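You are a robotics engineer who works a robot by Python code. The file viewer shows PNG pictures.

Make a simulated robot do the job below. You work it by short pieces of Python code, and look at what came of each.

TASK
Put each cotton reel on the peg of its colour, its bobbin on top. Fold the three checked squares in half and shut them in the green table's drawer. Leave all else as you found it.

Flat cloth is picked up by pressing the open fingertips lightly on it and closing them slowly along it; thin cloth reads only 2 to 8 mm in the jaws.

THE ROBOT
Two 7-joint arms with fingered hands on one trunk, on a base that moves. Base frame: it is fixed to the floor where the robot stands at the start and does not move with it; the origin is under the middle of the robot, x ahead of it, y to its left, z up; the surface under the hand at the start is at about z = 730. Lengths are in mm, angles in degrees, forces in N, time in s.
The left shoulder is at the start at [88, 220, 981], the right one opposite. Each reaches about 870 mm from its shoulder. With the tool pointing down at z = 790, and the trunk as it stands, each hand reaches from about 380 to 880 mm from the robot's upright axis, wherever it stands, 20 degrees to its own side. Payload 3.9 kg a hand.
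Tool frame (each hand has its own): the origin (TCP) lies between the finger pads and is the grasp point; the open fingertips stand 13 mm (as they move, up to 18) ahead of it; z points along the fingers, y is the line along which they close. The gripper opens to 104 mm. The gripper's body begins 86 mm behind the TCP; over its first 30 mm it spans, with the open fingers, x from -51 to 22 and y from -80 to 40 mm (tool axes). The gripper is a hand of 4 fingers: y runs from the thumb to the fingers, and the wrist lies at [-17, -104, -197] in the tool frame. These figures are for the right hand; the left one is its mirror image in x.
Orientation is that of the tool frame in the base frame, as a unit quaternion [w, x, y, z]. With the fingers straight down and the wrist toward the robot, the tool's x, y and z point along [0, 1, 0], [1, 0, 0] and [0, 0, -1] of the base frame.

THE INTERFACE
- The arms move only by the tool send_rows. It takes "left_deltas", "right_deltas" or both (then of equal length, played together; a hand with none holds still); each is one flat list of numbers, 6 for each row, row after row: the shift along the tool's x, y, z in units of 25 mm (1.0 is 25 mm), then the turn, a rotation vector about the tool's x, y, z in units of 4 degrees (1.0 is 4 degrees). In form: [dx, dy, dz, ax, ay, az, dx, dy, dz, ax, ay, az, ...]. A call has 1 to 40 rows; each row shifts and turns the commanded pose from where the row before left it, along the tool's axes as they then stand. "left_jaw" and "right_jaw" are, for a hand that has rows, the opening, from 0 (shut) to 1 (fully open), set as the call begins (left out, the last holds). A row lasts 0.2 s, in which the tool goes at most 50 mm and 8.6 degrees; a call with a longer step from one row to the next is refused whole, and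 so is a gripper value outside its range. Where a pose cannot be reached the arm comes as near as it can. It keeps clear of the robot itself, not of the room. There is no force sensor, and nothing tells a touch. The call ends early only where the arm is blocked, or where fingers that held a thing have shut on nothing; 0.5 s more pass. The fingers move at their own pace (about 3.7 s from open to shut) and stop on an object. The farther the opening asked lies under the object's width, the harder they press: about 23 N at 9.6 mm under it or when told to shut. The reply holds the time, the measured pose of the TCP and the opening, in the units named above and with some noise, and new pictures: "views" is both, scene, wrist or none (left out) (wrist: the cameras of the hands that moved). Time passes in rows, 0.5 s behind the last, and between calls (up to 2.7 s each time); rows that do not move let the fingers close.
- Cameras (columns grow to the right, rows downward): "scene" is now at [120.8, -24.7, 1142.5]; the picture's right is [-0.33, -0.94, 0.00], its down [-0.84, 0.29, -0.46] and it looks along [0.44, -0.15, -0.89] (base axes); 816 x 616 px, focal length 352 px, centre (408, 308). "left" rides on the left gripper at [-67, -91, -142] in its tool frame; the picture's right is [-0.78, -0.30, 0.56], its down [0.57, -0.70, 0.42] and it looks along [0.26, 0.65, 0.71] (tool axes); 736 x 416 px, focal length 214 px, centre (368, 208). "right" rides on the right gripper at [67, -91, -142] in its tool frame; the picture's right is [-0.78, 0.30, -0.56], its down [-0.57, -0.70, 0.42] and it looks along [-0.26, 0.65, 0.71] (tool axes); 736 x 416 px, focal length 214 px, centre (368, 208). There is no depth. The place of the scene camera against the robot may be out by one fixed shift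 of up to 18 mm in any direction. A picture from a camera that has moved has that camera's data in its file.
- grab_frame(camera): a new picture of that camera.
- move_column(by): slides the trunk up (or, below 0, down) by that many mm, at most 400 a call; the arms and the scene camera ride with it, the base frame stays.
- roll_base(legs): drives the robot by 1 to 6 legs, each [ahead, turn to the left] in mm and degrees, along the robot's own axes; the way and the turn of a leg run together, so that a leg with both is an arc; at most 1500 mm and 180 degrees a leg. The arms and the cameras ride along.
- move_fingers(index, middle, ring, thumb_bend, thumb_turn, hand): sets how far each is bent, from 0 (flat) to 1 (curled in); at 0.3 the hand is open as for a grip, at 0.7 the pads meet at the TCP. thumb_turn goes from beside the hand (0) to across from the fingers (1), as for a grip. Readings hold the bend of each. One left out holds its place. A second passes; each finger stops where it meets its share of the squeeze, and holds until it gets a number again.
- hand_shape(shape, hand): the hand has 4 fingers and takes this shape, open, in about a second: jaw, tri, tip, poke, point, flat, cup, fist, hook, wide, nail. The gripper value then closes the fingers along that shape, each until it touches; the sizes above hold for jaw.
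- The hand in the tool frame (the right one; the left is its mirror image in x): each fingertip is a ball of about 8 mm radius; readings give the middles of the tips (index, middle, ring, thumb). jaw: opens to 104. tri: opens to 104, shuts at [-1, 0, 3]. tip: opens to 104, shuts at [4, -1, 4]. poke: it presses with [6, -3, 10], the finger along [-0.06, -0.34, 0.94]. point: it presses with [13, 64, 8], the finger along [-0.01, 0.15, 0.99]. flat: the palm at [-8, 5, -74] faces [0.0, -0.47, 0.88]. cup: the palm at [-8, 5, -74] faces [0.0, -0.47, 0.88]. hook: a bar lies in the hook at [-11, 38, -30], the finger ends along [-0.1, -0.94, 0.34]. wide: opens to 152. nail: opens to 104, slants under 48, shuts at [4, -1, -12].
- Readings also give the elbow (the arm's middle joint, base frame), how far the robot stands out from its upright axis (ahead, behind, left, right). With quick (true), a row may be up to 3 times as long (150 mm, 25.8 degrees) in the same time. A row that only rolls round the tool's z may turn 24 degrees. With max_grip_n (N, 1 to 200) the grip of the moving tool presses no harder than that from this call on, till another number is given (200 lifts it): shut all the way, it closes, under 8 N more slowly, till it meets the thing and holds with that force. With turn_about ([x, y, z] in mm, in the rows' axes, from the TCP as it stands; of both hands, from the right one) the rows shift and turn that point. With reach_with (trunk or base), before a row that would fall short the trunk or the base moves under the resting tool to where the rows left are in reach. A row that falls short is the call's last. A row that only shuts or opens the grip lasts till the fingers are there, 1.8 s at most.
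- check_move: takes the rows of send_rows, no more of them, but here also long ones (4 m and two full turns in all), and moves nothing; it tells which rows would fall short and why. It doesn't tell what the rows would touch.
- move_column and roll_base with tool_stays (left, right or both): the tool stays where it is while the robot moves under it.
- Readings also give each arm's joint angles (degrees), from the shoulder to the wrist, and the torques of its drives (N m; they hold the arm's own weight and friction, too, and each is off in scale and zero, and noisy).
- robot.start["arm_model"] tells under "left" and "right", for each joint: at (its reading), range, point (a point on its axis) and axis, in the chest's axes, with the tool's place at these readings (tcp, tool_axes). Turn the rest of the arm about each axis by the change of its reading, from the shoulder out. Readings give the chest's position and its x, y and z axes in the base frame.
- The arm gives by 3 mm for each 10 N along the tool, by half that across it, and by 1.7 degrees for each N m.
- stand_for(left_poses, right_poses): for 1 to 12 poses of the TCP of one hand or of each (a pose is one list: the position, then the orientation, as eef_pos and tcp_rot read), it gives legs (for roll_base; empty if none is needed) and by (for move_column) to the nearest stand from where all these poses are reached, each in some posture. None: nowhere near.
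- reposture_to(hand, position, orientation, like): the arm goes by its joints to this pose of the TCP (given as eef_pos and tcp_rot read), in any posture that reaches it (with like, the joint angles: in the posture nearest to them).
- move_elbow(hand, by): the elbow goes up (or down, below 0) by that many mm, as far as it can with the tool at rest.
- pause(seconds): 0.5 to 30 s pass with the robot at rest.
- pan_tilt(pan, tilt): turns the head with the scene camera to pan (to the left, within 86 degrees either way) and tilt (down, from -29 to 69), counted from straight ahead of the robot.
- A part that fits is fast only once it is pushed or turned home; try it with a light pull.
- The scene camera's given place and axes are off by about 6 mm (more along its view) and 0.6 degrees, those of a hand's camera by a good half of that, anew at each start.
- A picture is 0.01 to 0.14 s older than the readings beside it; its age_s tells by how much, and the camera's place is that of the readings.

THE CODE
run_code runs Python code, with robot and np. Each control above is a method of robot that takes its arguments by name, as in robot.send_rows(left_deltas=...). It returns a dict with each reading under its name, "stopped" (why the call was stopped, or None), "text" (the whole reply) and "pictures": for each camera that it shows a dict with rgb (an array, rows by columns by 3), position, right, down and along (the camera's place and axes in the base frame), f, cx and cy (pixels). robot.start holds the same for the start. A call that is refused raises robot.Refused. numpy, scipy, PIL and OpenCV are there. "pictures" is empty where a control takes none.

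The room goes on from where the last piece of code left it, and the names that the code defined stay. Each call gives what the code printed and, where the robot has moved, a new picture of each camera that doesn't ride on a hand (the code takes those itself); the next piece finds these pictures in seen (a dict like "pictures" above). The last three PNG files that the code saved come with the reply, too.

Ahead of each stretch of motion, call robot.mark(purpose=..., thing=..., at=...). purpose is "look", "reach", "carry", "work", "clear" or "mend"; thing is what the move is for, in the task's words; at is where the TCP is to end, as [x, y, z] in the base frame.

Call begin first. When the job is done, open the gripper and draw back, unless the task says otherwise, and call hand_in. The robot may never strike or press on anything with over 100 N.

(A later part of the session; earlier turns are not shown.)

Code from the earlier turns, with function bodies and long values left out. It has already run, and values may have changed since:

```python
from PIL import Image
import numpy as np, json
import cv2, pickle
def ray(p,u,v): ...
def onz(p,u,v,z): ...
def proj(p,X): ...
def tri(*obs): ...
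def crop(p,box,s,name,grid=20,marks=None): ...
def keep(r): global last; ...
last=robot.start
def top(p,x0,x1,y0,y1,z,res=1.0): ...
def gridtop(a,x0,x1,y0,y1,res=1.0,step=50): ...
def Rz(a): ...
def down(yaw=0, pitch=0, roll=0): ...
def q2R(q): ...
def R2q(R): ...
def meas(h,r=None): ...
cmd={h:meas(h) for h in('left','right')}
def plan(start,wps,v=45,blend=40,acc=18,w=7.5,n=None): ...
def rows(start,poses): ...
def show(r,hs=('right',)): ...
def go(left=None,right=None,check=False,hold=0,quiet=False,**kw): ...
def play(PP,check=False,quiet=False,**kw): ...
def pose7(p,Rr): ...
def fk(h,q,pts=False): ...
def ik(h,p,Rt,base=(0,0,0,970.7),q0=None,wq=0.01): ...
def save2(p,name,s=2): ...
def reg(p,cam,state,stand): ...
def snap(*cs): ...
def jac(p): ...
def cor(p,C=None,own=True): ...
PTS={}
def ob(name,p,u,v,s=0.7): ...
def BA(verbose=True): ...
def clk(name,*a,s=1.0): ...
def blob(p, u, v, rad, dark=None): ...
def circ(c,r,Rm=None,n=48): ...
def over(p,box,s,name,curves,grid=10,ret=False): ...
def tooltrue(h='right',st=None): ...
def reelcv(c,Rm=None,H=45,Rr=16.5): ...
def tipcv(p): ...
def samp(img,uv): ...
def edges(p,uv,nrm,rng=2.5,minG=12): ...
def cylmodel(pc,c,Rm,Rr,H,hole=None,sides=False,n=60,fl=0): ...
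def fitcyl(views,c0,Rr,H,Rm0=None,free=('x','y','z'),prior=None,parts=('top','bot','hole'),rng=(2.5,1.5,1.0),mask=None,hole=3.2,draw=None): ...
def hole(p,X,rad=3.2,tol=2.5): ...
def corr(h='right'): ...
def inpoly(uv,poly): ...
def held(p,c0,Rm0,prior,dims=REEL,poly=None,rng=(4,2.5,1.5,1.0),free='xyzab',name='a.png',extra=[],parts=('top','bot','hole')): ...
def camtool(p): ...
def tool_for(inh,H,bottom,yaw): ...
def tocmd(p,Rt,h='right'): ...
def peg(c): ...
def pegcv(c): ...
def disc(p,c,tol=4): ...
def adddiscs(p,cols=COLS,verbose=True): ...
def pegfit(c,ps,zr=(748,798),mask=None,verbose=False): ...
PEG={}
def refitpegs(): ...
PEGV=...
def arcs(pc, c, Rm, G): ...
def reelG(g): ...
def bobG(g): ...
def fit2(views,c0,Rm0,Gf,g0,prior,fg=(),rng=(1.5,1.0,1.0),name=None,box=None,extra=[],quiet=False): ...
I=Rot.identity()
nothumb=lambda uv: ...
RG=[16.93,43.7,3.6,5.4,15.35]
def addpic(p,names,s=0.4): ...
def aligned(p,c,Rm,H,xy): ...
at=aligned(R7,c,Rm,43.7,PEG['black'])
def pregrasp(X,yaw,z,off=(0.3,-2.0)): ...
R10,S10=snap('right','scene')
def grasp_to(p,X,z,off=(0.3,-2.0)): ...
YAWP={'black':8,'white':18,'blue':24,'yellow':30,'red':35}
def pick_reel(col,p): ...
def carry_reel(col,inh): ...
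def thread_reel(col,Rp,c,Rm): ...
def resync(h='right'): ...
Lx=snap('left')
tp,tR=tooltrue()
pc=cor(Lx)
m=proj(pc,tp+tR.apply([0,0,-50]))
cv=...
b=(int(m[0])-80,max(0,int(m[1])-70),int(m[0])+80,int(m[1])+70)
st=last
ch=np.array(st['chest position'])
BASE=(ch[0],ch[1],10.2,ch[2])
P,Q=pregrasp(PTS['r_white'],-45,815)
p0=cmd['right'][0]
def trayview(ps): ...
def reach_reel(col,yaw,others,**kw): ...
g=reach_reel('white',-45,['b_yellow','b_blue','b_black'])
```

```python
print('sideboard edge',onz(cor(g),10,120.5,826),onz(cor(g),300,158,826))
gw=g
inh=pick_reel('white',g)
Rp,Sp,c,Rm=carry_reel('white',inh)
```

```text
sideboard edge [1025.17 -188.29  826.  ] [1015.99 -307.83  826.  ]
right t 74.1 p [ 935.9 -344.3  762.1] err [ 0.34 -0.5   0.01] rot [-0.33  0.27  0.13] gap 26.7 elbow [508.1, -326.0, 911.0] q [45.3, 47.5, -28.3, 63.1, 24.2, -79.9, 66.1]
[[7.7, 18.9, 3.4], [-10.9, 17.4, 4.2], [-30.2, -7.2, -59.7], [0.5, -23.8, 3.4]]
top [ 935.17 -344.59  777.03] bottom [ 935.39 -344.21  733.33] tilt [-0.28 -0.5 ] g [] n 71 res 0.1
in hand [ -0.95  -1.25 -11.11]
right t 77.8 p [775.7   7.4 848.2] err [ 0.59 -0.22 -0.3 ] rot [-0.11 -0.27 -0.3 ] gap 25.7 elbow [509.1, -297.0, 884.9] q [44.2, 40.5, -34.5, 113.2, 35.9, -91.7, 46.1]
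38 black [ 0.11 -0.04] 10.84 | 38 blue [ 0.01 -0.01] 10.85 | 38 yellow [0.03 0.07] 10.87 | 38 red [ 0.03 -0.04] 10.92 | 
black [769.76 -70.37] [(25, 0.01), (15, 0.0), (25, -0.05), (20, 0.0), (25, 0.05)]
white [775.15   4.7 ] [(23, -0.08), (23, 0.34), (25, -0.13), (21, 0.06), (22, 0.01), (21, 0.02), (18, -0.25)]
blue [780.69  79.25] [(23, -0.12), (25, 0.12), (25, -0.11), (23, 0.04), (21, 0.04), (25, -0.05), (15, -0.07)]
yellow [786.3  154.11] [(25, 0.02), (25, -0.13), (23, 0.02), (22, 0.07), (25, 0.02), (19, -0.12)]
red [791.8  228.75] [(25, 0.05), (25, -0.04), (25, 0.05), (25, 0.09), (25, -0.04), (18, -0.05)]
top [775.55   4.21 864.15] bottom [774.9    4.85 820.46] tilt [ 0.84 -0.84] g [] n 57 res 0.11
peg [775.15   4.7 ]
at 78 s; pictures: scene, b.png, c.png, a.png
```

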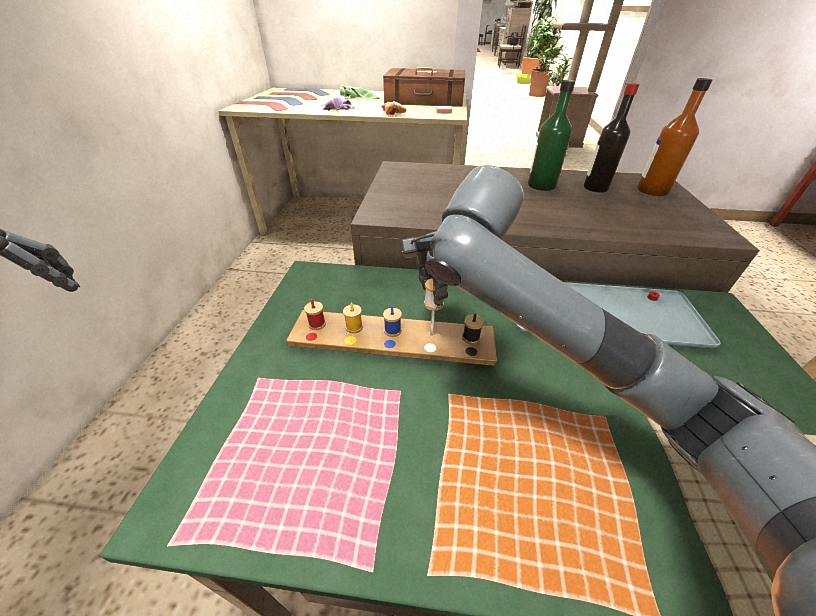

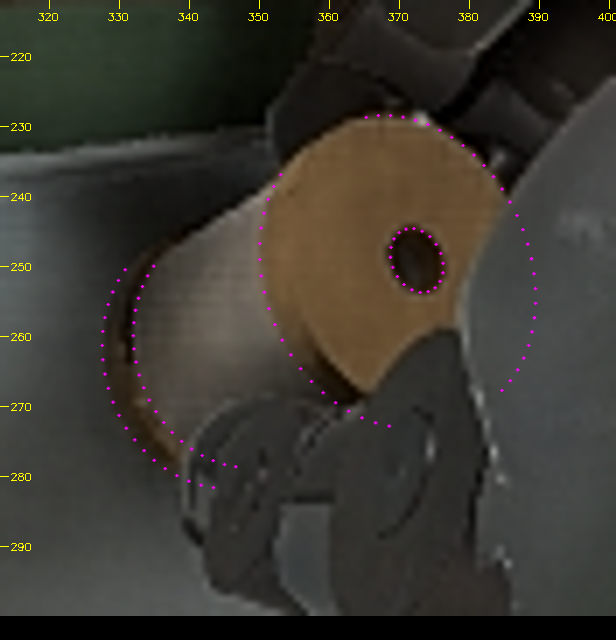

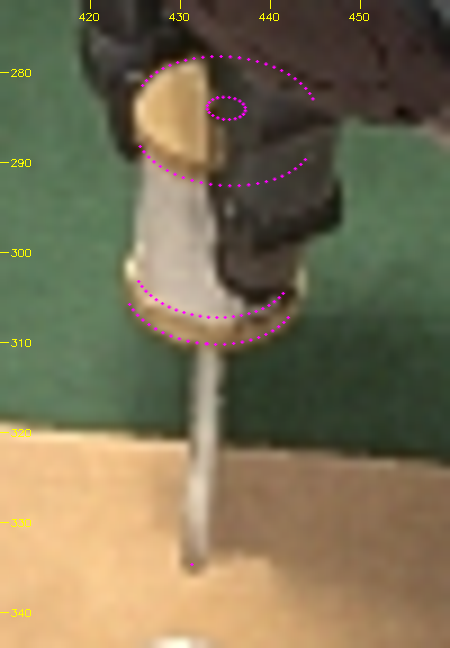

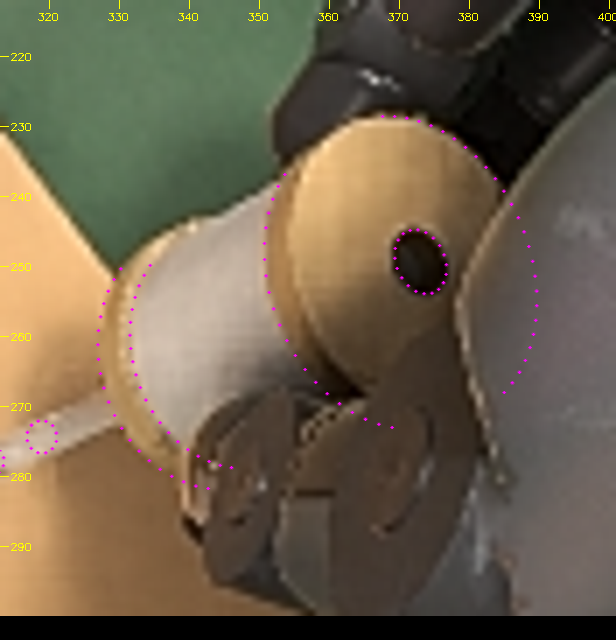

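```python
BG=[10.25,11.1,3.05]
def reach_bob(col,Rt,others,off=(-1.0,-1.0),jaw=0.36,z=782,zup=850,**kw):
    X=PTS['b_'+col]; P,Q=tocmd(np.array([X[0],X[1],z])-Rt.apply([off[0],off[1],0]),Rt); p0=cmd['right'][0]; d=(p0-P)*[1,1,0]; d/=np.linalg.norm(d)
    robot.mark(purpose="reach",thing=col+" bobbin",at=list(P))
    go(right=[(np.array([p0[0],p0[1],zup]),None,28),(P+d*45+[0,0,zup-z-12],Q),(P,Q,25)],v=45,blend=[25,40],right_jaw=jaw,**kw)
    g=snap('right'); addpic(g,['b_'+col]+others); BA(False); print(last['right_fingertips'])
    fit2([(g,lambda uv:uv[:,1]<272,())],PTS['b_'+col],I,bobG,BG,[3,3,.5,.1,.1],name='a.png'); return g
if thread_reel('white',Rp,c,Rm):
    # the fingers narrow only once they are above the reel
    p0=cmd['right'][0]
    X=PTS['b_black']; Rt=down(0); P,Q=tocmd(np.array([X[0],X[1],782])-Rt.apply([-1,-1,0]),Rt); d=(p0-P)*[1,1,0]; d/=np.linalg.norm(d)
    robot.mark(purpose="reach",thing="black bobbin",at=list(P))
    go(right=[(np.array([p0[0],p0[1],852]),None,28),(P+d*45+[0,0,56],Q),(P,Q,25)],v=45,blend=[25,40],right_jaw=0.40)
    g=snap('right'); addpic(g,['b_black','b_blue']); BA(False); print(last['right_fingertips'])
    fit2([(g,lambda uv:uv[:,1]<272,())],PTS['b_black'],I,bobG,BG,[3,3,.5,.1,.1],name='a.png')
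    over(cor(g),(300,190,420,310),7,'c.png',tipcv(g))
```

```text
right t 79.2 p [776.2   8.1 820.9] err [ 1.31  0.16 -0.14] rot [0.04 0.23 0.02] gap 25.7 elbow [501.3, -299.2, 874.9] q [41.8, 40.3, -36.8, 112.6, 32.8, -88.8, 46.1]
top [775.7    5.   837.46] bottom [775.32   5.43 793.77] tilt [ 0.5  -0.57] g [] n 53 res 0.11
moved in hand [-0.56 -0.09  0.54] picture change 6.9
right t 84.4 p [ 860.1 -197.   776.3] err [ 0.47 -0.87 -0.7 ] rot [0.1  0.15 0.21] gap 41.3 elbow [456.0, -366.9, 880.0] q [30.2, 51.8, -22.6, 98.9, 36.8, -76.3, 40.5]
b_black [-0.02  0.11] | b_blue [-0.02 -0.02] | 
[[9.8, 27.2, 3.6], [-10.9, 28.5, 3.8], [-30.1, -5.9, -53.4], [0.1, -29.1, 3.2]]
top [ 859.74 -198.22  744.08] bottom [ 859.74 -198.22  732.98] tilt [-0.  0.] g [] n 73 res 0.1
at 84 s; pictures: scene, b.png, a.png, c.png
```

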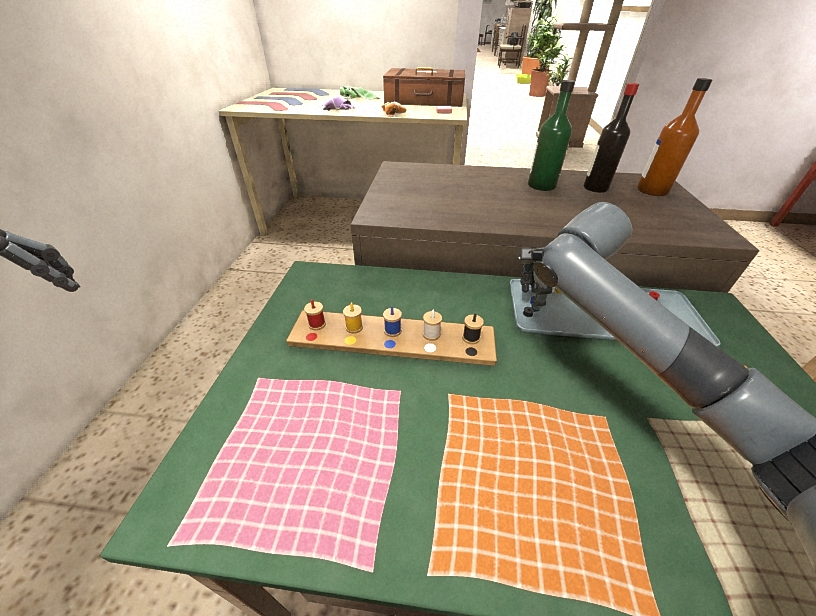

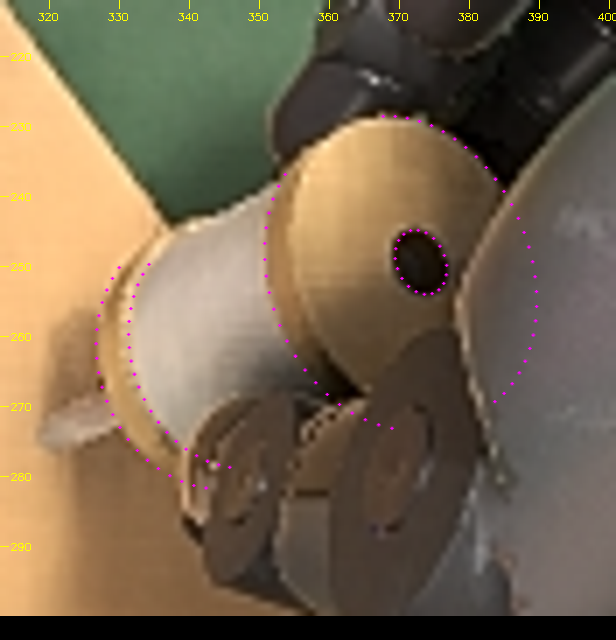

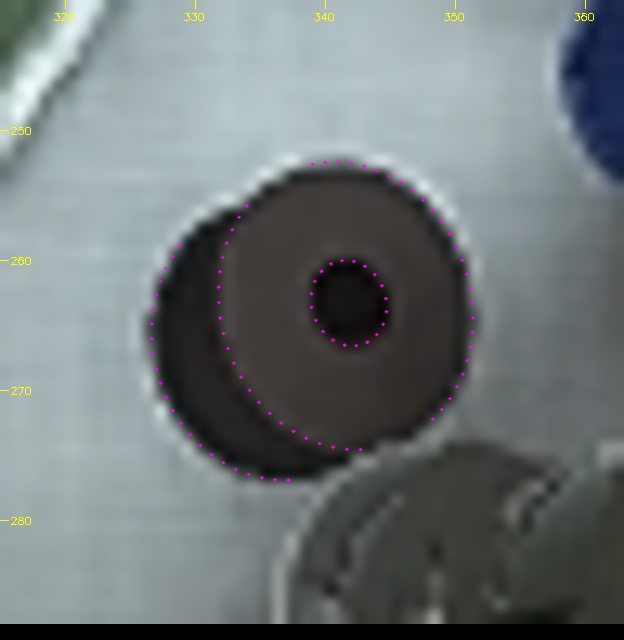

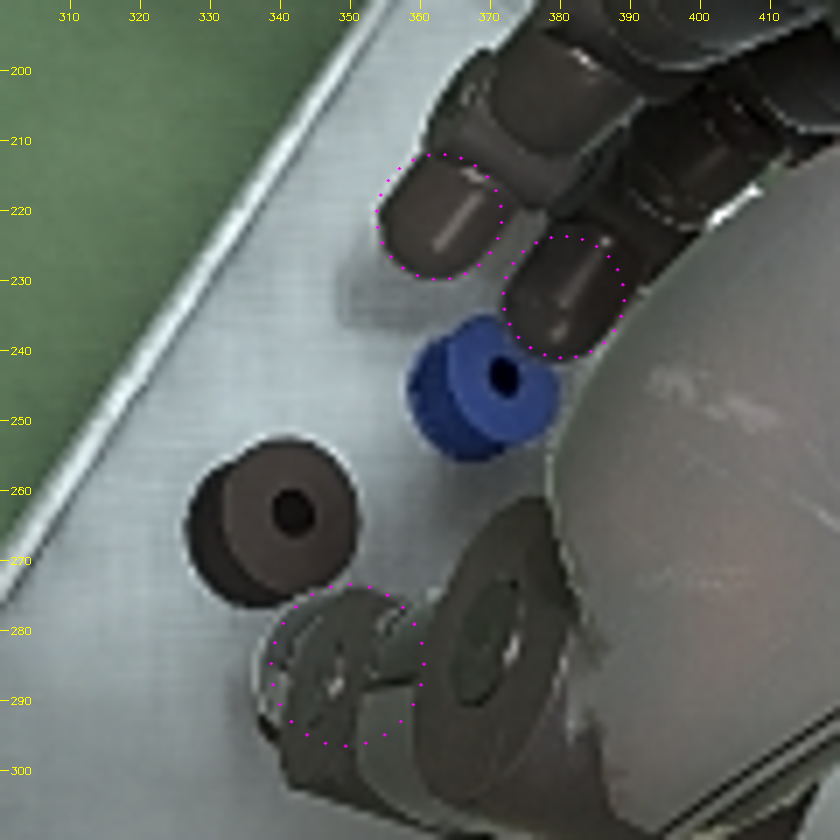

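```python
cb,_=fit2([(g,lambda uv:(uv[:,1]>240)|(uv[:,0]<370),())],PTS['b_blue'],I,bobG,BG,[3,3,.3,.1,.1]); print(PTS['b_blue'])
def grasp_to2(p,X,z,Rt,off):
    # relative to the picture's pose, with a new orientation
    h=p['cam']; tp,tR=camtool(p); cp,cR=cmd[h]; P1,Q1=tocmd(tp,tR,h); want=np.array([X[0],X[1],z])-Rt.apply([off[0],off[1],0]); P2,Q2=tocmd(want,Rt,h)
    return cp+(P2-P1),Q2*Q1.inv()*cR
P,Q=grasp_to2(g,cb,745.3,down(12),(-0.8,-1.0))
robot.mark(purpose="reach",thing="blue bobbin",at=list(P))
r=go(right=[(P+[0,0,26],Q,20),(P,Q,10)],blend=12)
g1=snap('right')
r=go(right=[(P,Q)],right_jaw=0.0,max_grip_n=6); print(r['right_fingertips'])
g2=snap('right')
tp,tR=camtool(g2); print('tool',tp)
cvs=[circ(cb,10.25),circ(cb-[0,0,11.1],10.25),circ(cb,3.05,n=12)]
Image.fromarray(np.hstack([over(cor(x),(335,215,400,285),10,None,cvs+tipcv(x),ret=True) for x in(g1,g2)])).save('a.png')
```

```text
top [ 896.8  -221.    744.09] bottom [ 896.8  -221.    732.99] tilt [0. 0.] g [] n 80 res 0.13
[ 897.07 -221.11  744.07]
right t 86.1 p [ 896.1 -218.3  742.6] err [ 0.46 -0.26  1.55] rot [-0.01  0.15  0.05] gap 41.5 elbow [468.1, -359.1, 884.9] q [33.3, 50.8, -23.7, 85.7, 45.7, -65.2, 21.2]
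right t 88.2 p [ 896.  -218.1  743.2] err [ 0.36 -0.06  2.15] rot [-0.01  0.15  0.05] gap 9.4 elbow [468.1, -359.1, 884.9] q [33.4, 50.8, -23.7, 85.7, 45.7, -65.3, 21.2]
[[8.3, 14.2, 4.6], [-10.8, 10.0, 4.0], [-29.7, -7.2, -59.3], [0.1, -17.5, 2.4]]
tool [ 897.45 -219.18  748.14]
at 88 s; pictures: scene, a.png
```

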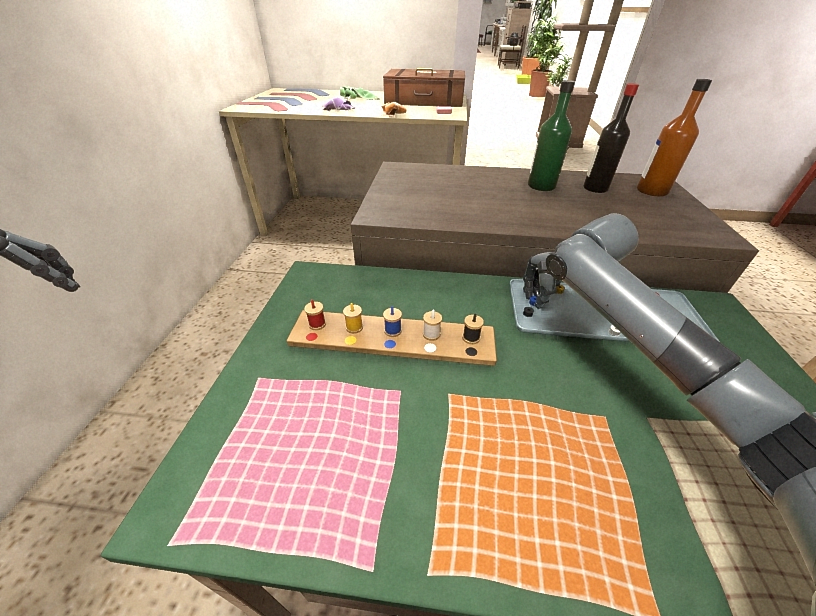

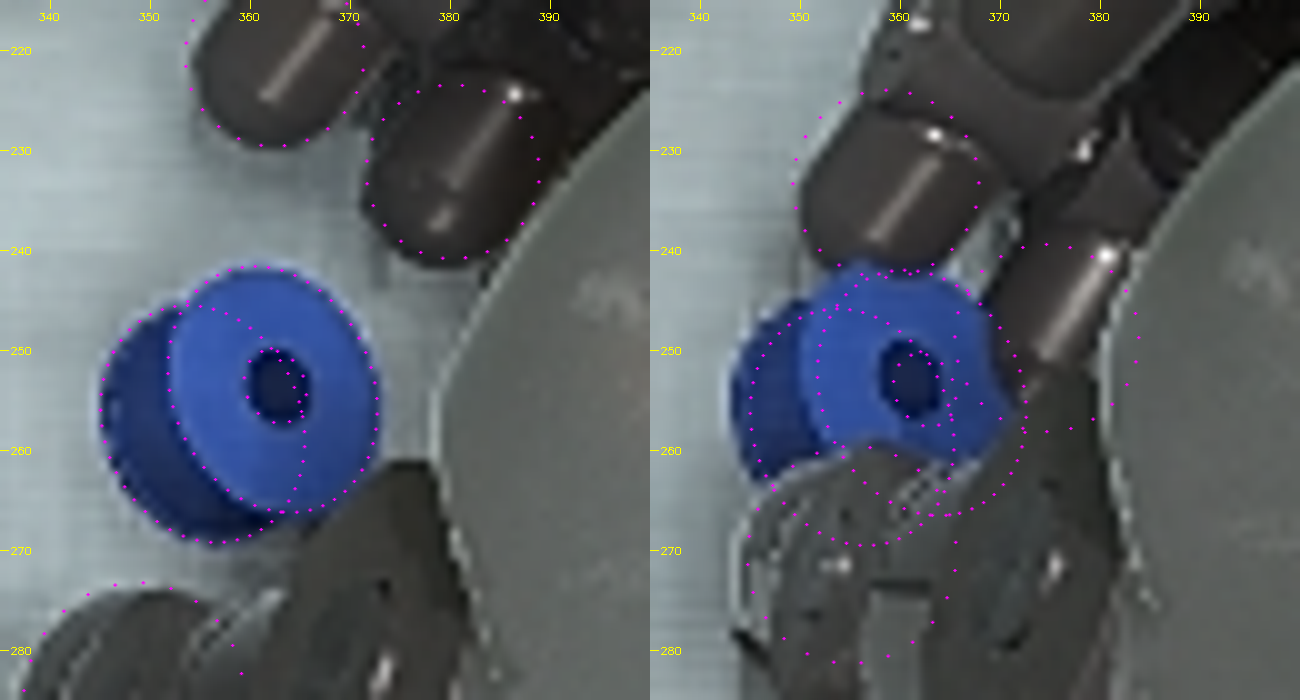

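```python
robot.mark(purpose="carry",thing="blue bobbin",at=[781,81,830])
r=go(right=[(cmd['right'][0]+[0,0,30],None)],v=9); print(r['right_fingertips'])
g3=snap('right'); tp,tR=camtool(g3); tp2,tR2=camtool(g2)
THB=[(341,275),(343,263),(349,259),(358,257),(365,259),(367,255),(366,246),(370,236),(400,220),(400,300),(341,300)]
THB2=[(348,236),(349,243),(358,243.5),(366,243),(370,236),(360,225)]
nob=lambda uv:~inpoly(uv,THB)&~inpoly(uv,THB2)
c2,Rm2=fit2([(g2,nob,())],cb+[0,1.5,0],I,bobG,BG,[3,3,.3,4,4],name='b.png')
inh=(tR2.inv().apply(c2-tp2),tR2.inv()*Rm2); print(inh[0])
c3,Rm3=fit2([(g3,nob,())],tp+tR.apply(inh[0])+[0,0,0],tR*inh[1],bobG,BG,[3,3,1,4,4],name='a.png'); print(tR.inv().apply(c3-tp))
```

```text
right t 89.3 p [ 896.7 -218.6  771.1] err [ 1.06 -0.56  0.05] rot [-0.01  0.15 -0.04] gap 8.7 elbow [472.0, -361.0, 894.0] q [35.0, 52.0, -22.4, 87.3, 47.1, -68.5, 21.4]
[[8.3, 14.2, 4.6], [-10.8, 10.0, 4.0], [-30.4, -4.7, -63.7], [0.1, -17.5, 2.4]]
top [ 896.43 -219.25  744.11] bottom [ 896.37 -219.2   733.01] tilt [ 0.29 -0.24] g [] n 46 res 0.16
[ 0.15 -1.02  4.04]
top [ 896.61 -219.22  772.18] bottom [ 896.54 -219.18  761.08] tilt [ 0.35 -0.19] g [] n 44 res 0.13
[ 0.71 -1.21  3.88]
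at 89 s; pictures: scene, b.png, a.png
```

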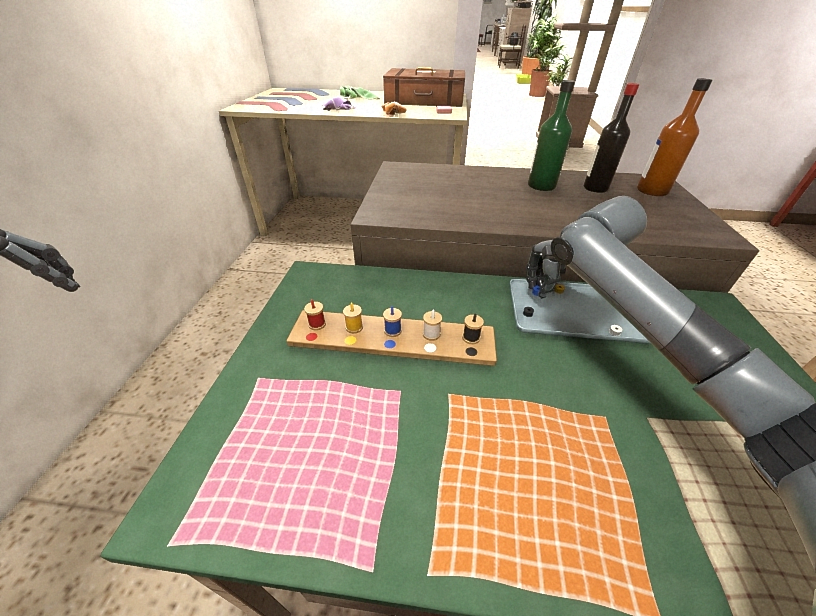

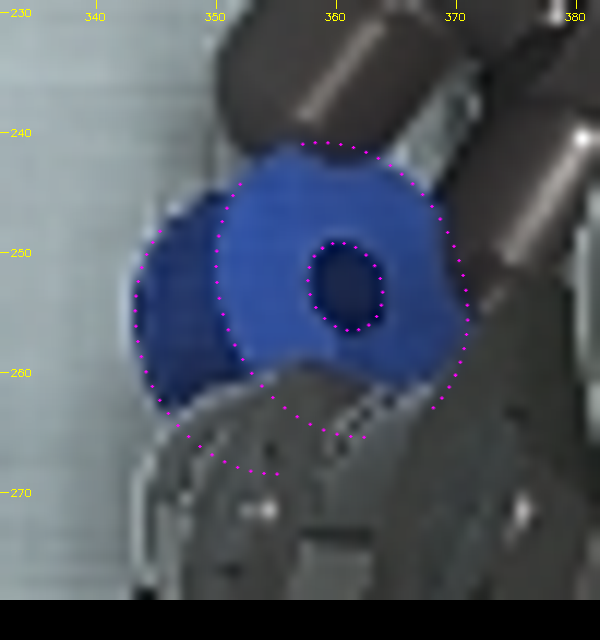

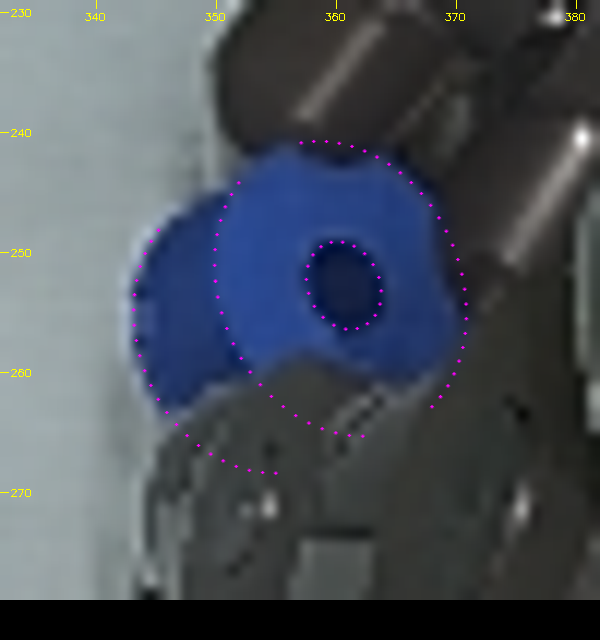

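```python
def carry_bob(col,inh,first=None,mask=None,yaw=None):
    P,Q=tocmd(*tool_for(inh,BG[1],np.array([*PEG[col],806.5+20]),YAWP[col] if yaw is None else yaw)); p0=cmd['right'][0]
    robot.mark(purpose="carry",thing=col+" bobbin",at=list(P))
    d=(p0-P)*[1,1,0]; d/=np.linalg.norm(d)
    go(right=(first or [])+[(np.array([p0[0],p0[1],842])-d*15,None,25),(P+d*50+[0,0,12],Q),(P,Q,22)],v=42,blend=35)
    Rp,Sp=snap('right','scene'); adddiscs(Rp); BA(False); print('gap',last['right_finger_gap'])
    refitpegs2(); return (Rp,Sp)+look_bob(col,inh,Rp,Sp,mask)
def refitpegs2():
    for c,ps in PEGV.items(): PEG[c]=pegfit(c,ps,mask=lambda p,uv:(uv[:,0]<327) if p['cam']=='right' else np.ones(len(uv),bool))
def look_bob(col,inh,Rp,Sp,mask=None):
    tp,tR=camtool(Rp); c0=tp+tR.apply(inh[0]); pg=[circ([*PEG[col],z],2.5,n=12) for z in (788,800)]+[[*PEG[col],806.5]]
    c,Rm=fit2([(Rp,mask or nob,())],c0,tR*inh[1],bobG,BG,[3,3,.7,3,3]); print('pred',c0,'peg',PEG[col])
    cv=[a[0][a[2]] for a in arcs(cor(Rp),c,Rm,bobG(BG))]; a=over(cor(Rp),(310,228,380,292),10,None,cv+pg,ret=True)
    m=proj(cor(Sp),c).astype(int); b=over(cor(Sp),(m[0]-20,m[1]-12,m[0]+20,m[1]+28),16,None,[a_[0][a_[2]] for a_ in arcs(cor(Sp),c,Rm,bobG(BG))]+pg[-1:],ret=True)
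    Image.fromarray(np.hstack([a,b])).save('a.png'); return c,Rm
inh=(tR.inv().apply(c3-tp),tR.inv()*Rm3)
Rp,Sp,c,Rm=carry_bob('blue',inh)
```

```text
right t 92.4 p [781.4  81.1 836.7] err [ 0.82  0.61 -0.36] rot [0.1  0.15 0.09] gap 8.2 elbow [529.0, -250.0, 889.9] q [50.7, 33.0, -40.8, 104.4, 35.6, -87.2, 44.5]
45 white [0.01 0.24] 10.97 | 45 blue [-0.01  0.14] 10.86 | 45 yellow [-0.01  0.09] 10.92 | 45 red [-0.03  0.08] 10.87 | 
gap 8.2
top [781.46  79.23 837.48] bottom [781.44  79.29 826.38] tilt [ 0.11 -0.31] g [] n 45 res 0.1
pred [781.47  79.95 837.39] peg [780.69  79.24]
at 92 s; pictures: scene, a.png
```

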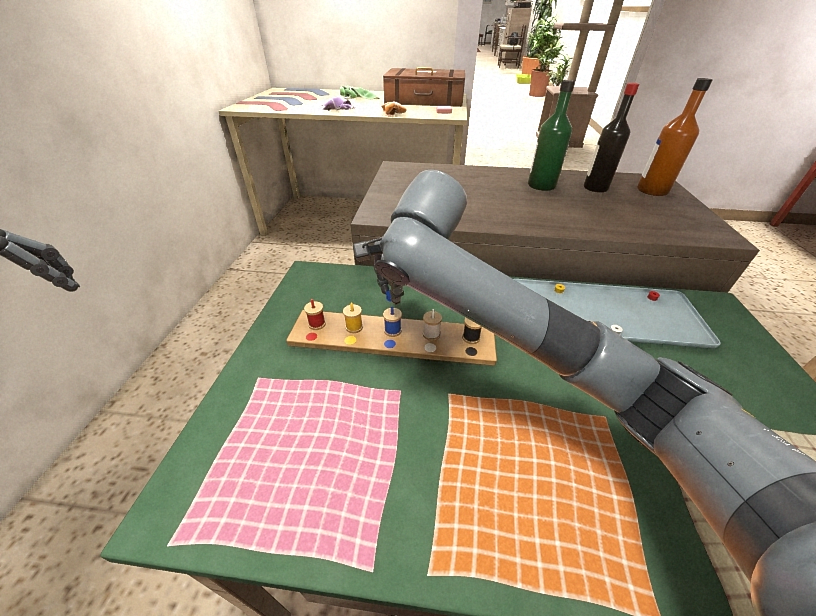

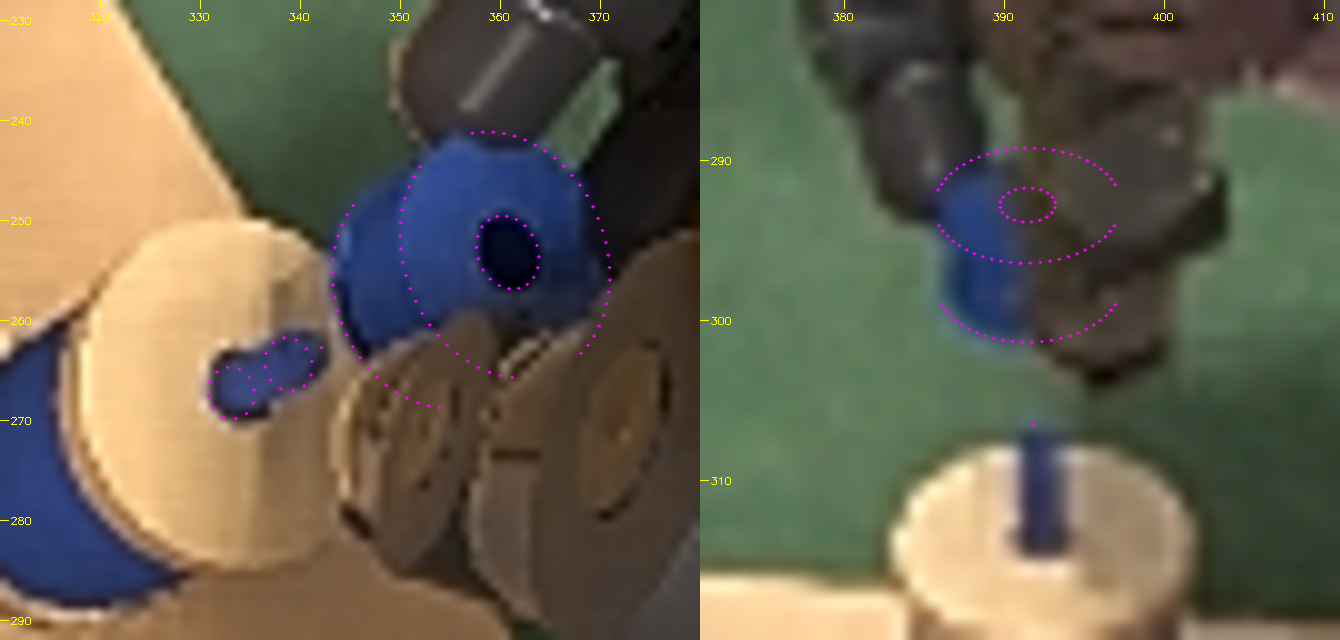

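```python
def thread_bob(col,Rp,c,Rm,dxy=(0,0),mask=None,zend=789.2):
    global at
    at=aligned(Rp,c,Rm,BG[1],PEG[col]+np.array(dxy)); tp,tR=camtool(Rp); inh=(tR.inv().apply(c-tp),tR.inv()*Rm)
    robot.mark(purpose="carry",thing=col+" bobbin",at=list(at(zend)[0]))
    go(right=[(*at(811),8),(*at(zend+3),4)],blend=2)
    g=snap('right'); tp,tR=camtool(g); c0=tp+tR.apply(inh[0])
    c2,Rm2=fit2([(g,mask or nob,('hole',))],c0,tR*inh[1],bobG,BG,[3,3,1,3,3])
    over(cor(g),(320,222,390,286),10,'b.png',[a[0][a[2]] for a in arcs(cor(g),c2,Rm2,bobG(BG))]+[[*PEG[col],806.5]])
    print('moved in hand',c2-c0); return g
g=thread_bob('blue',Rp,c,Rm,dxy=(0.2,-0.2))
```

```text
right t 94.0 p [780.6  80.8 802.4] err [ 0.59  0.47 -0.48] rot [0.03 0.1  0.09] gap 8.2 elbow [520.9, -255.9, 879.2] q [48.2, 33.5, -43.8, 103.9, 33.2, -83.4, 45.5]
top [780.53  79.33 803.16] bottom [780.58  79.17 792.06] tilt [-0.25  0.86] g [] n 23 res 0.09
moved in hand [-0.41  0.23 -0.03]
at 94 s; pictures: scene, b.png
```

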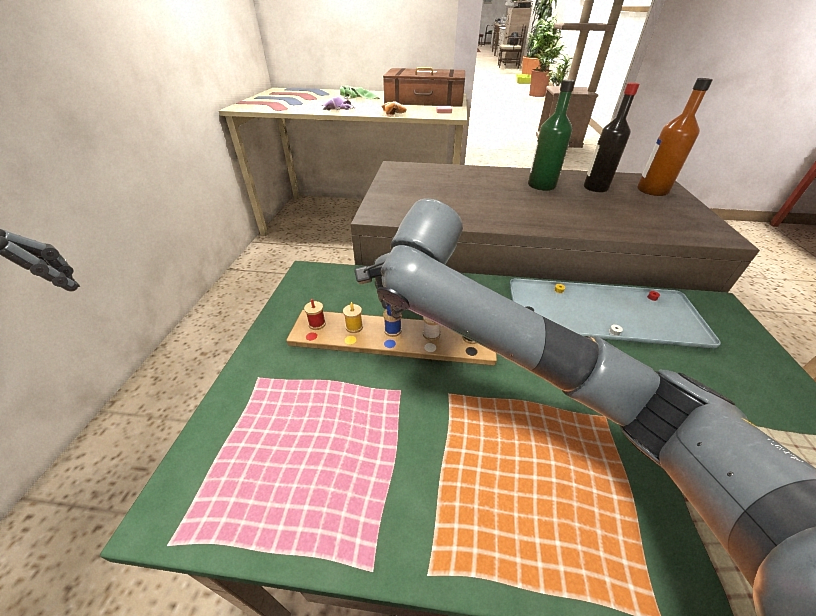

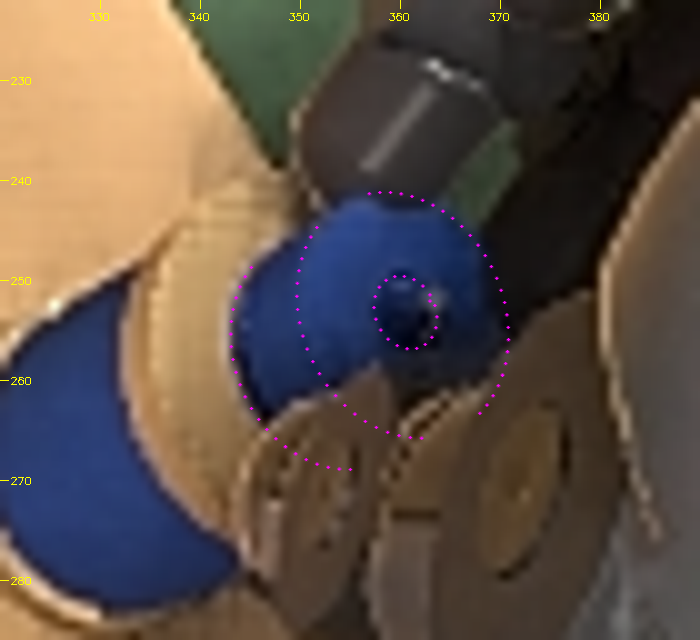

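```python
go(right=[(*at(789),4)],quiet=True)
robot.mark(purpose="clear",thing="blue bobbin",at=list(cmd['right'][0]))
go(right=[cmd['right']],right_jaw=0.38,quiet=True)
def reach_bob(col,Rt,others,off=(0.0,-1.0),z=778,zup=846,**kw):
    X=PTS['b_'+col]; P,Q=tocmd(np.array([X[0],X[1],z])-Rt.apply([off[0],off[1],0]),Rt); p0=cmd['right'][0]; d=(p0-P)*[1,1,0]; d/=np.linalg.norm(d)
    robot.mark(purpose="reach",thing=col+" bobbin",at=list(P))
    go(right=[(np.array([p0[0],p0[1],zup]),None,25),(P+d*40+[0,0,zup-z-12],Q),(P,Q,25)],v=45,blend=[20,40],**kw)
    g=snap('right'); addpic(g,['b_'+col]+others); BA(False); print(last['right_fingertips'])
    c,_=fit2([(g,lambda uv:uv[:,1]<272,())],PTS['b_'+col],I,bobG,BG,[3,3,.5,.1,.1],name='a.png'); return g,c
g,cb=reach_bob('black',down(-12),['b_yellow'])
```

```text
right t 98.9 p [ 860.8 -198.2  772.4] err [ 1.21 -0.94 -0.73] rot [0.   0.02 0.17] gap 39.6 elbow [462.2, -359.9, 879.0] q [31.9, 50.8, -26.0, 98.3, 30.5, -81.1, 53.6]
b_black [ 0.31 -0.13] | b_yellow None | 
[[9.2, 27.7, 4.2], [-10.8, 27.4, 3.3], [-30.2, -7.6, -54.1], [-0.3, -27.4, 2.5]]
top [ 859.77 -198.17  744.19] bottom [ 859.77 -198.17  733.09] tilt [-0.  0.] g [] n 76 res 0.1
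at 99 s; pictures: scene, a.png
```

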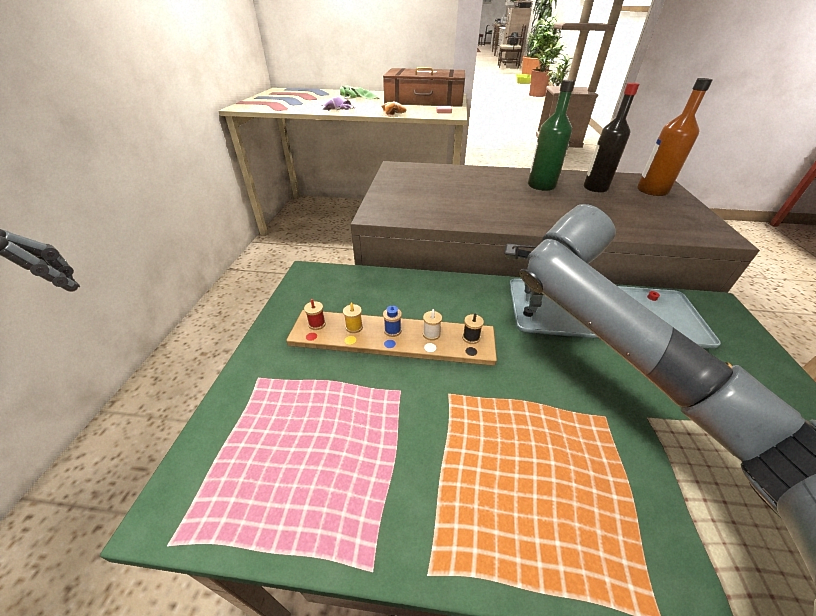

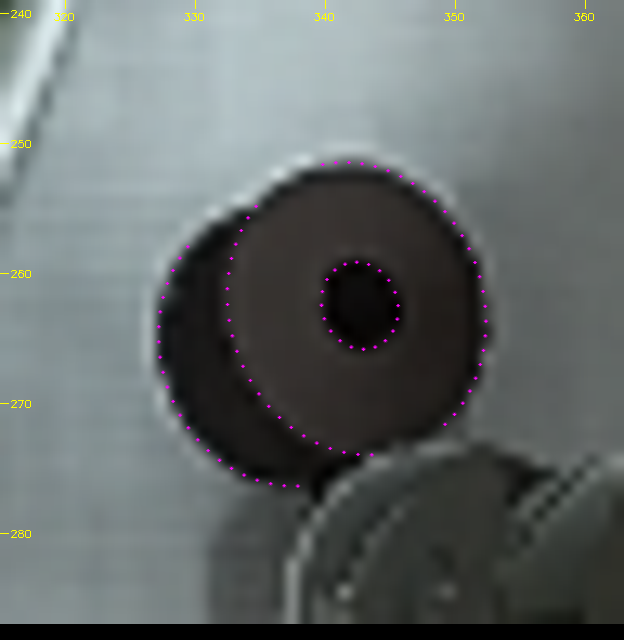

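```python
def pick_bob(col,g,cb,off=(0.0,-1.0),z=746.0,mask=None,force=6):
    P,Q=grasp_to(g,cb,z,off)
    robot.mark(purpose="reach",thing=col+" bobbin",at=list(P))
    go(right=[(P+[0,0,8],Q,16),(P,Q,6)],blend=0); r=go(right=[(P,Q)],right_jaw=0.0,max_grip_n=force); print(r['right_fingertips'])
    g2=snap('right'); tp,tR=camtool(g2); c0=tp+tR.apply([0.3,-1.1,0]); c0[2]=cb[2]
    c,Rm=fit2([(g2,mask or nob,())],c0,I,bobG,BG,[3,3,.3,3,3],rng=(2,1.5,1,1),name='b.png')
    inh=(tR.inv().apply(c-tp),tR.inv()*Rm); print('in hand',inh[0]); return inh,g2
inh,g2=pick_bob('black',g,cb)
```

```text
right t 100.0 p [ 859.3 -196.5  742.8] err [ 0.93 -0.25  0.83] rot [ 0.08 -0.07  0.17] gap 39.6 elbow [455.9, -358.0, 868.9] q [29.8, 49.5, -27.4, 97.0, 28.0, -77.9, 54.5]
right t 101.9 p [ 859.1 -196.4  743. ] err [ 0.73 -0.15  1.03] rot [ 0.08 -0.07  0.17] gap 11.8 elbow [455.0, -358.1, 869.0] q [29.7, 49.5, -27.4, 97.0, 28.0, -77.9, 54.6]
[[7.8, 12.3, 3.5], [-11.2, 10.8, 4.2], [-29.7, -6.5, -57.9], [-0.6, -16.8, 3.2]]
top [ 859.08 -198.72  744.19] bottom [ 859.11 -198.87  733.09] tilt [-0.13  0.76] g [] n 35 res 0.07
in hand [-1.29 -1.28  3.63]
at 102 s; pictures: scene, b.png
```

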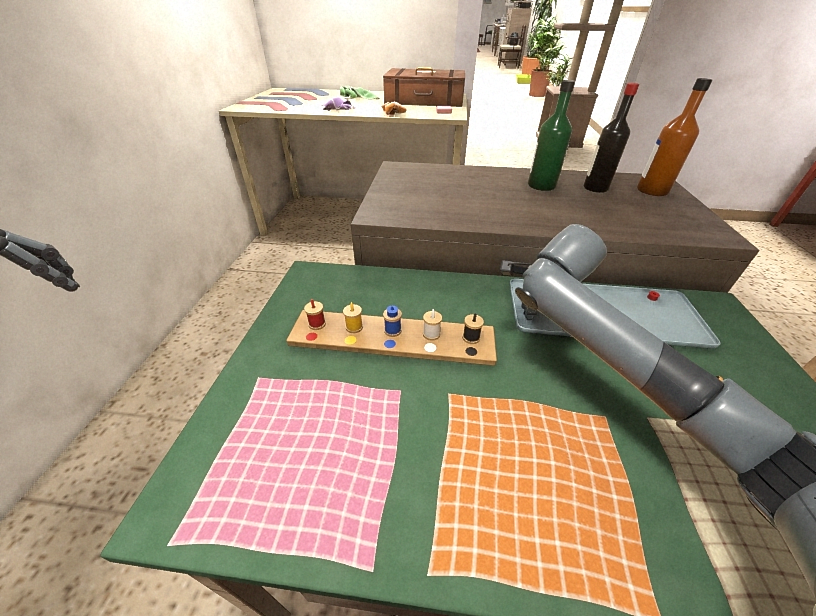

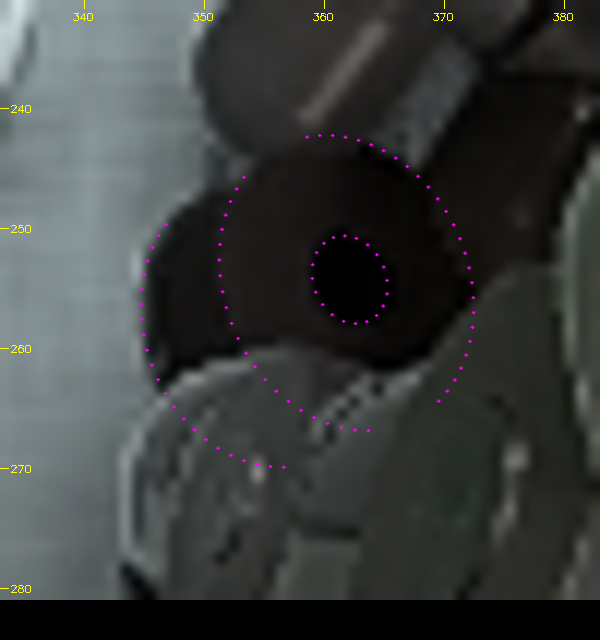

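```python
Rp,Sp,c,Rm=carry_bob('black',inh,first=[(cmd['right'][0]+[0,0,20],None,10)])
```

```text
right t 104.5 p [770.3 -67.6 836.6] err [ 0.55 -0.05 -0.12] rot [-0.11 -0.08 -0.03] gap 11.6 elbow [474.8, -347.9, 881.0] q [35.1, 48.9, -28.3, 119.4, 36.8, -91.5, 51.6]
50 black [-0.04  0.05] 10.84 | 50 blue [-0.  0.] 10.85 | 50 yellow [-0.05  0.04] 10.88 | 50 red [-0.03  0.14] 10.88 | 
gap 11.6
top [769.56 -70.08 837.54] bottom [769.54 -69.94 826.44] tilt [ 0.07 -0.68] g [] n 40 res 0.12
pred [770.36 -70.43 837.47] peg [769.72 -70.42]
at 105 s; pictures: scene, a.png
```

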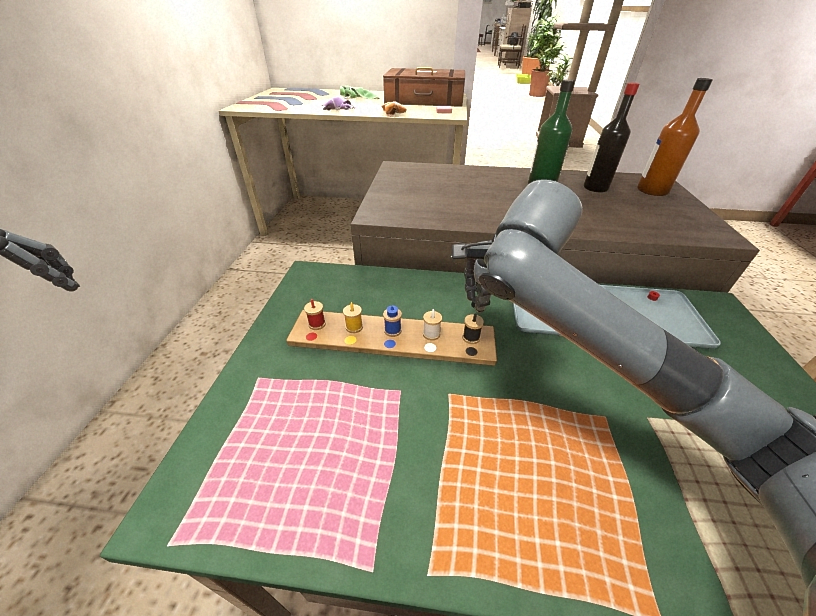

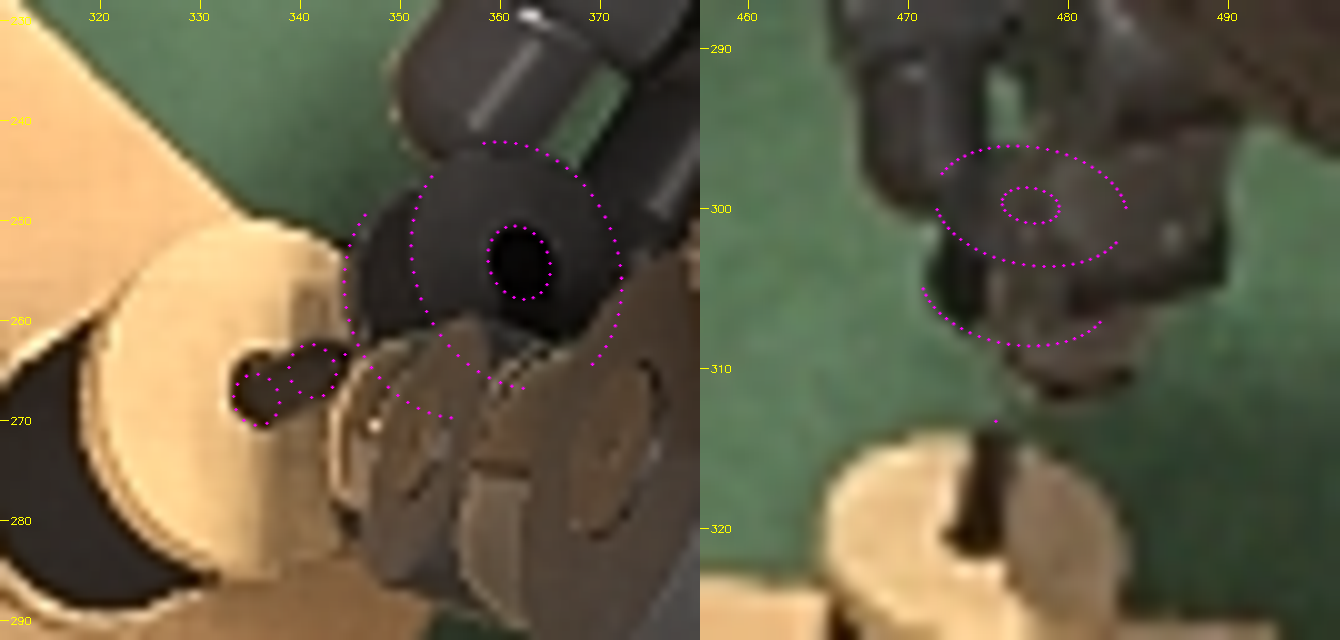

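```python
def thread_bob(col,Rp,c,Rm,dxy=(0,0),mask=None,zend=789.5):
    global at
    at=aligned(Rp,c,Rm,BG[1],PEG[col]+np.array(dxy)); tp,tR=camtool(Rp); inh=(tR.inv().apply(c-tp),tR.inv()*Rm)
    robot.mark(purpose="carry",thing=col+" bobbin",at=list(at(zend)[0]))
    go(right=[(*at(811),8),(*at(zend),4)],blend=2)
    g=snap('right'); tp,tR=camtool(g); c0=tp+tR.apply(inh[0])
    c2,Rm2=fit2([(g,mask or nob,('hole',))],c0,tR*inh[1],bobG,BG,[3,3,1,3,3])
    over(cor(g),(320,222,390,286),10,'b.png',[a[0][a[2]] for a in arcs(cor(g),c2,Rm2,bobG(BG))]+[[*PEG[col],806.5]])
    print('moved in hand',c2-c0); return g
g=thread_bob('black',Rp,c,tooltrue()[1]*inh[1],dxy=(0.1,-0.1))
```

```text
right t 106.6 p [770.1 -68.3 799.4] err [ 0.08 -0.3  -0.38] rot [-0.23 -0.16 -0.03] gap 11.4 elbow [461.9, -351.1, 867.9] q [31.3, 48.5, -30.5, 118.4, 33.1, -87.1, 51.7]
top [769.65 -70.44 800.41] bottom [769.67 -70.62 789.31] tilt [-0.12  0.94] g [] n 24 res 0.1
moved in hand [-0.04  0.32  0.  ]
at 107 s; pictures: scene, b.png
```

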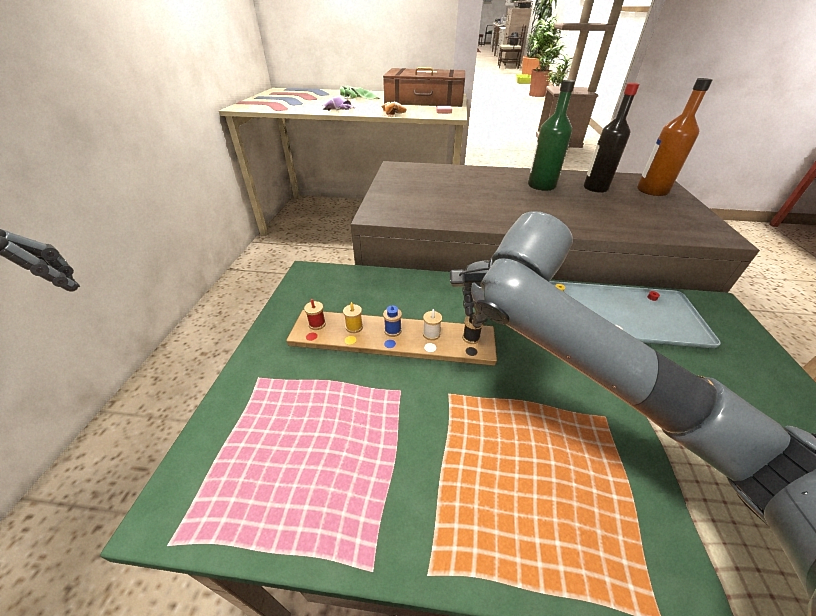

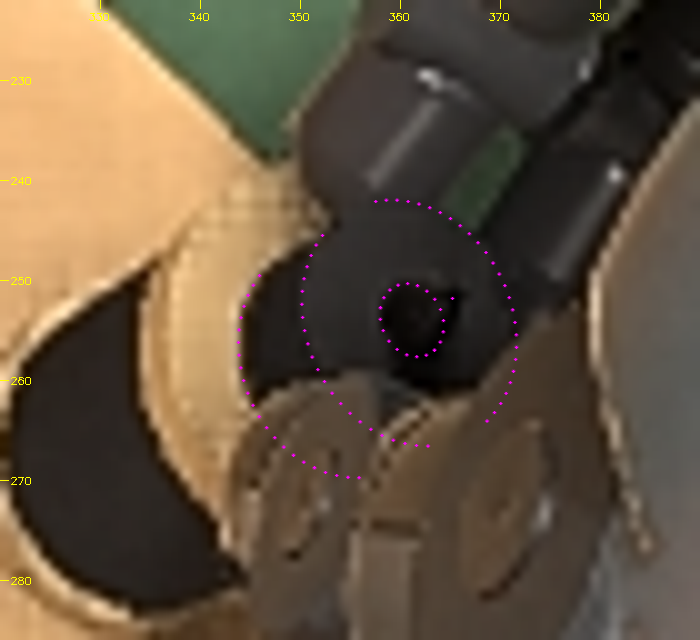

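```python
robot.mark(purpose="clear",thing="black bobbin",at=list(cmd['right'][0]))
go(right=[cmd['right']],right_jaw=0.35,quiet=True)
X=PTS['b_white']; P,Q=tocmd(np.array([X[0],X[1],778.]),down(72)); p0=cmd['right'][0]
r=go(right=[(np.array([p0[0],p0[1],846]),None,25),(P+[-5,40,56],Q),(P,Q,25),(P-[0,0,32],Q)],v=45,blend=[20,40,0],check=True)
if 'every row' in r['text']:
    g,cb=reach_bob('white',down(72),[])
    tp,tR=camtool(g); tips=[cb*[1,1,0]+[0,0,741]+tR.apply(np.array(t)*[1,1,0]+[0,1,0]) for i,t in enumerate(last['right_fingertips']) if i!=2]
    B_=(770,860,-410,-300); a=gridtop(top(cor(g),*B_,741,0.15),*B_,res=0.15,step=10)
    for t in tips: cv2.circle(a,(int((B_[3]-t[1])/.15),int((B_[1]-t[0])/.15)),int(8/.15),(255,0,255),1)
    Image.fromarray(a).save('b.png')
```

```text
16 rows: every row is in reach
right fingertips at the last pose, as now bent (base frame): [[811.0, -330.0, 738.0], [830.0, -337.0, 738.0], [839.0, -374.0, 796.0], [803.0, -384.0, 739.0]]
right t 111.2 p [ 812.2 -356.8  773.8] err [ 0.13 -0.28 -0.2 ] rot [-0.1  -0.05  0.09] gap 34.8 elbow [452.9, -399.0, 924.9] q [32.2, 60.6, -4.0, 68.2, 91.0, -91.7, -64.2]
b_white [0.   0.46] | 
[[8.8, 25.9, 3.3], [-11.5, 25.9, 4.0], [-30.7, -6.8, -54.4], [0.3, -26.9, 3.4]]
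top [ 812.56 -358.37  743.95] bottom [ 812.56 -358.37  732.85] tilt [-0. -0.] g [] n 68 res 0.23
at 111 s; pictures: scene, a.png, b.png
```

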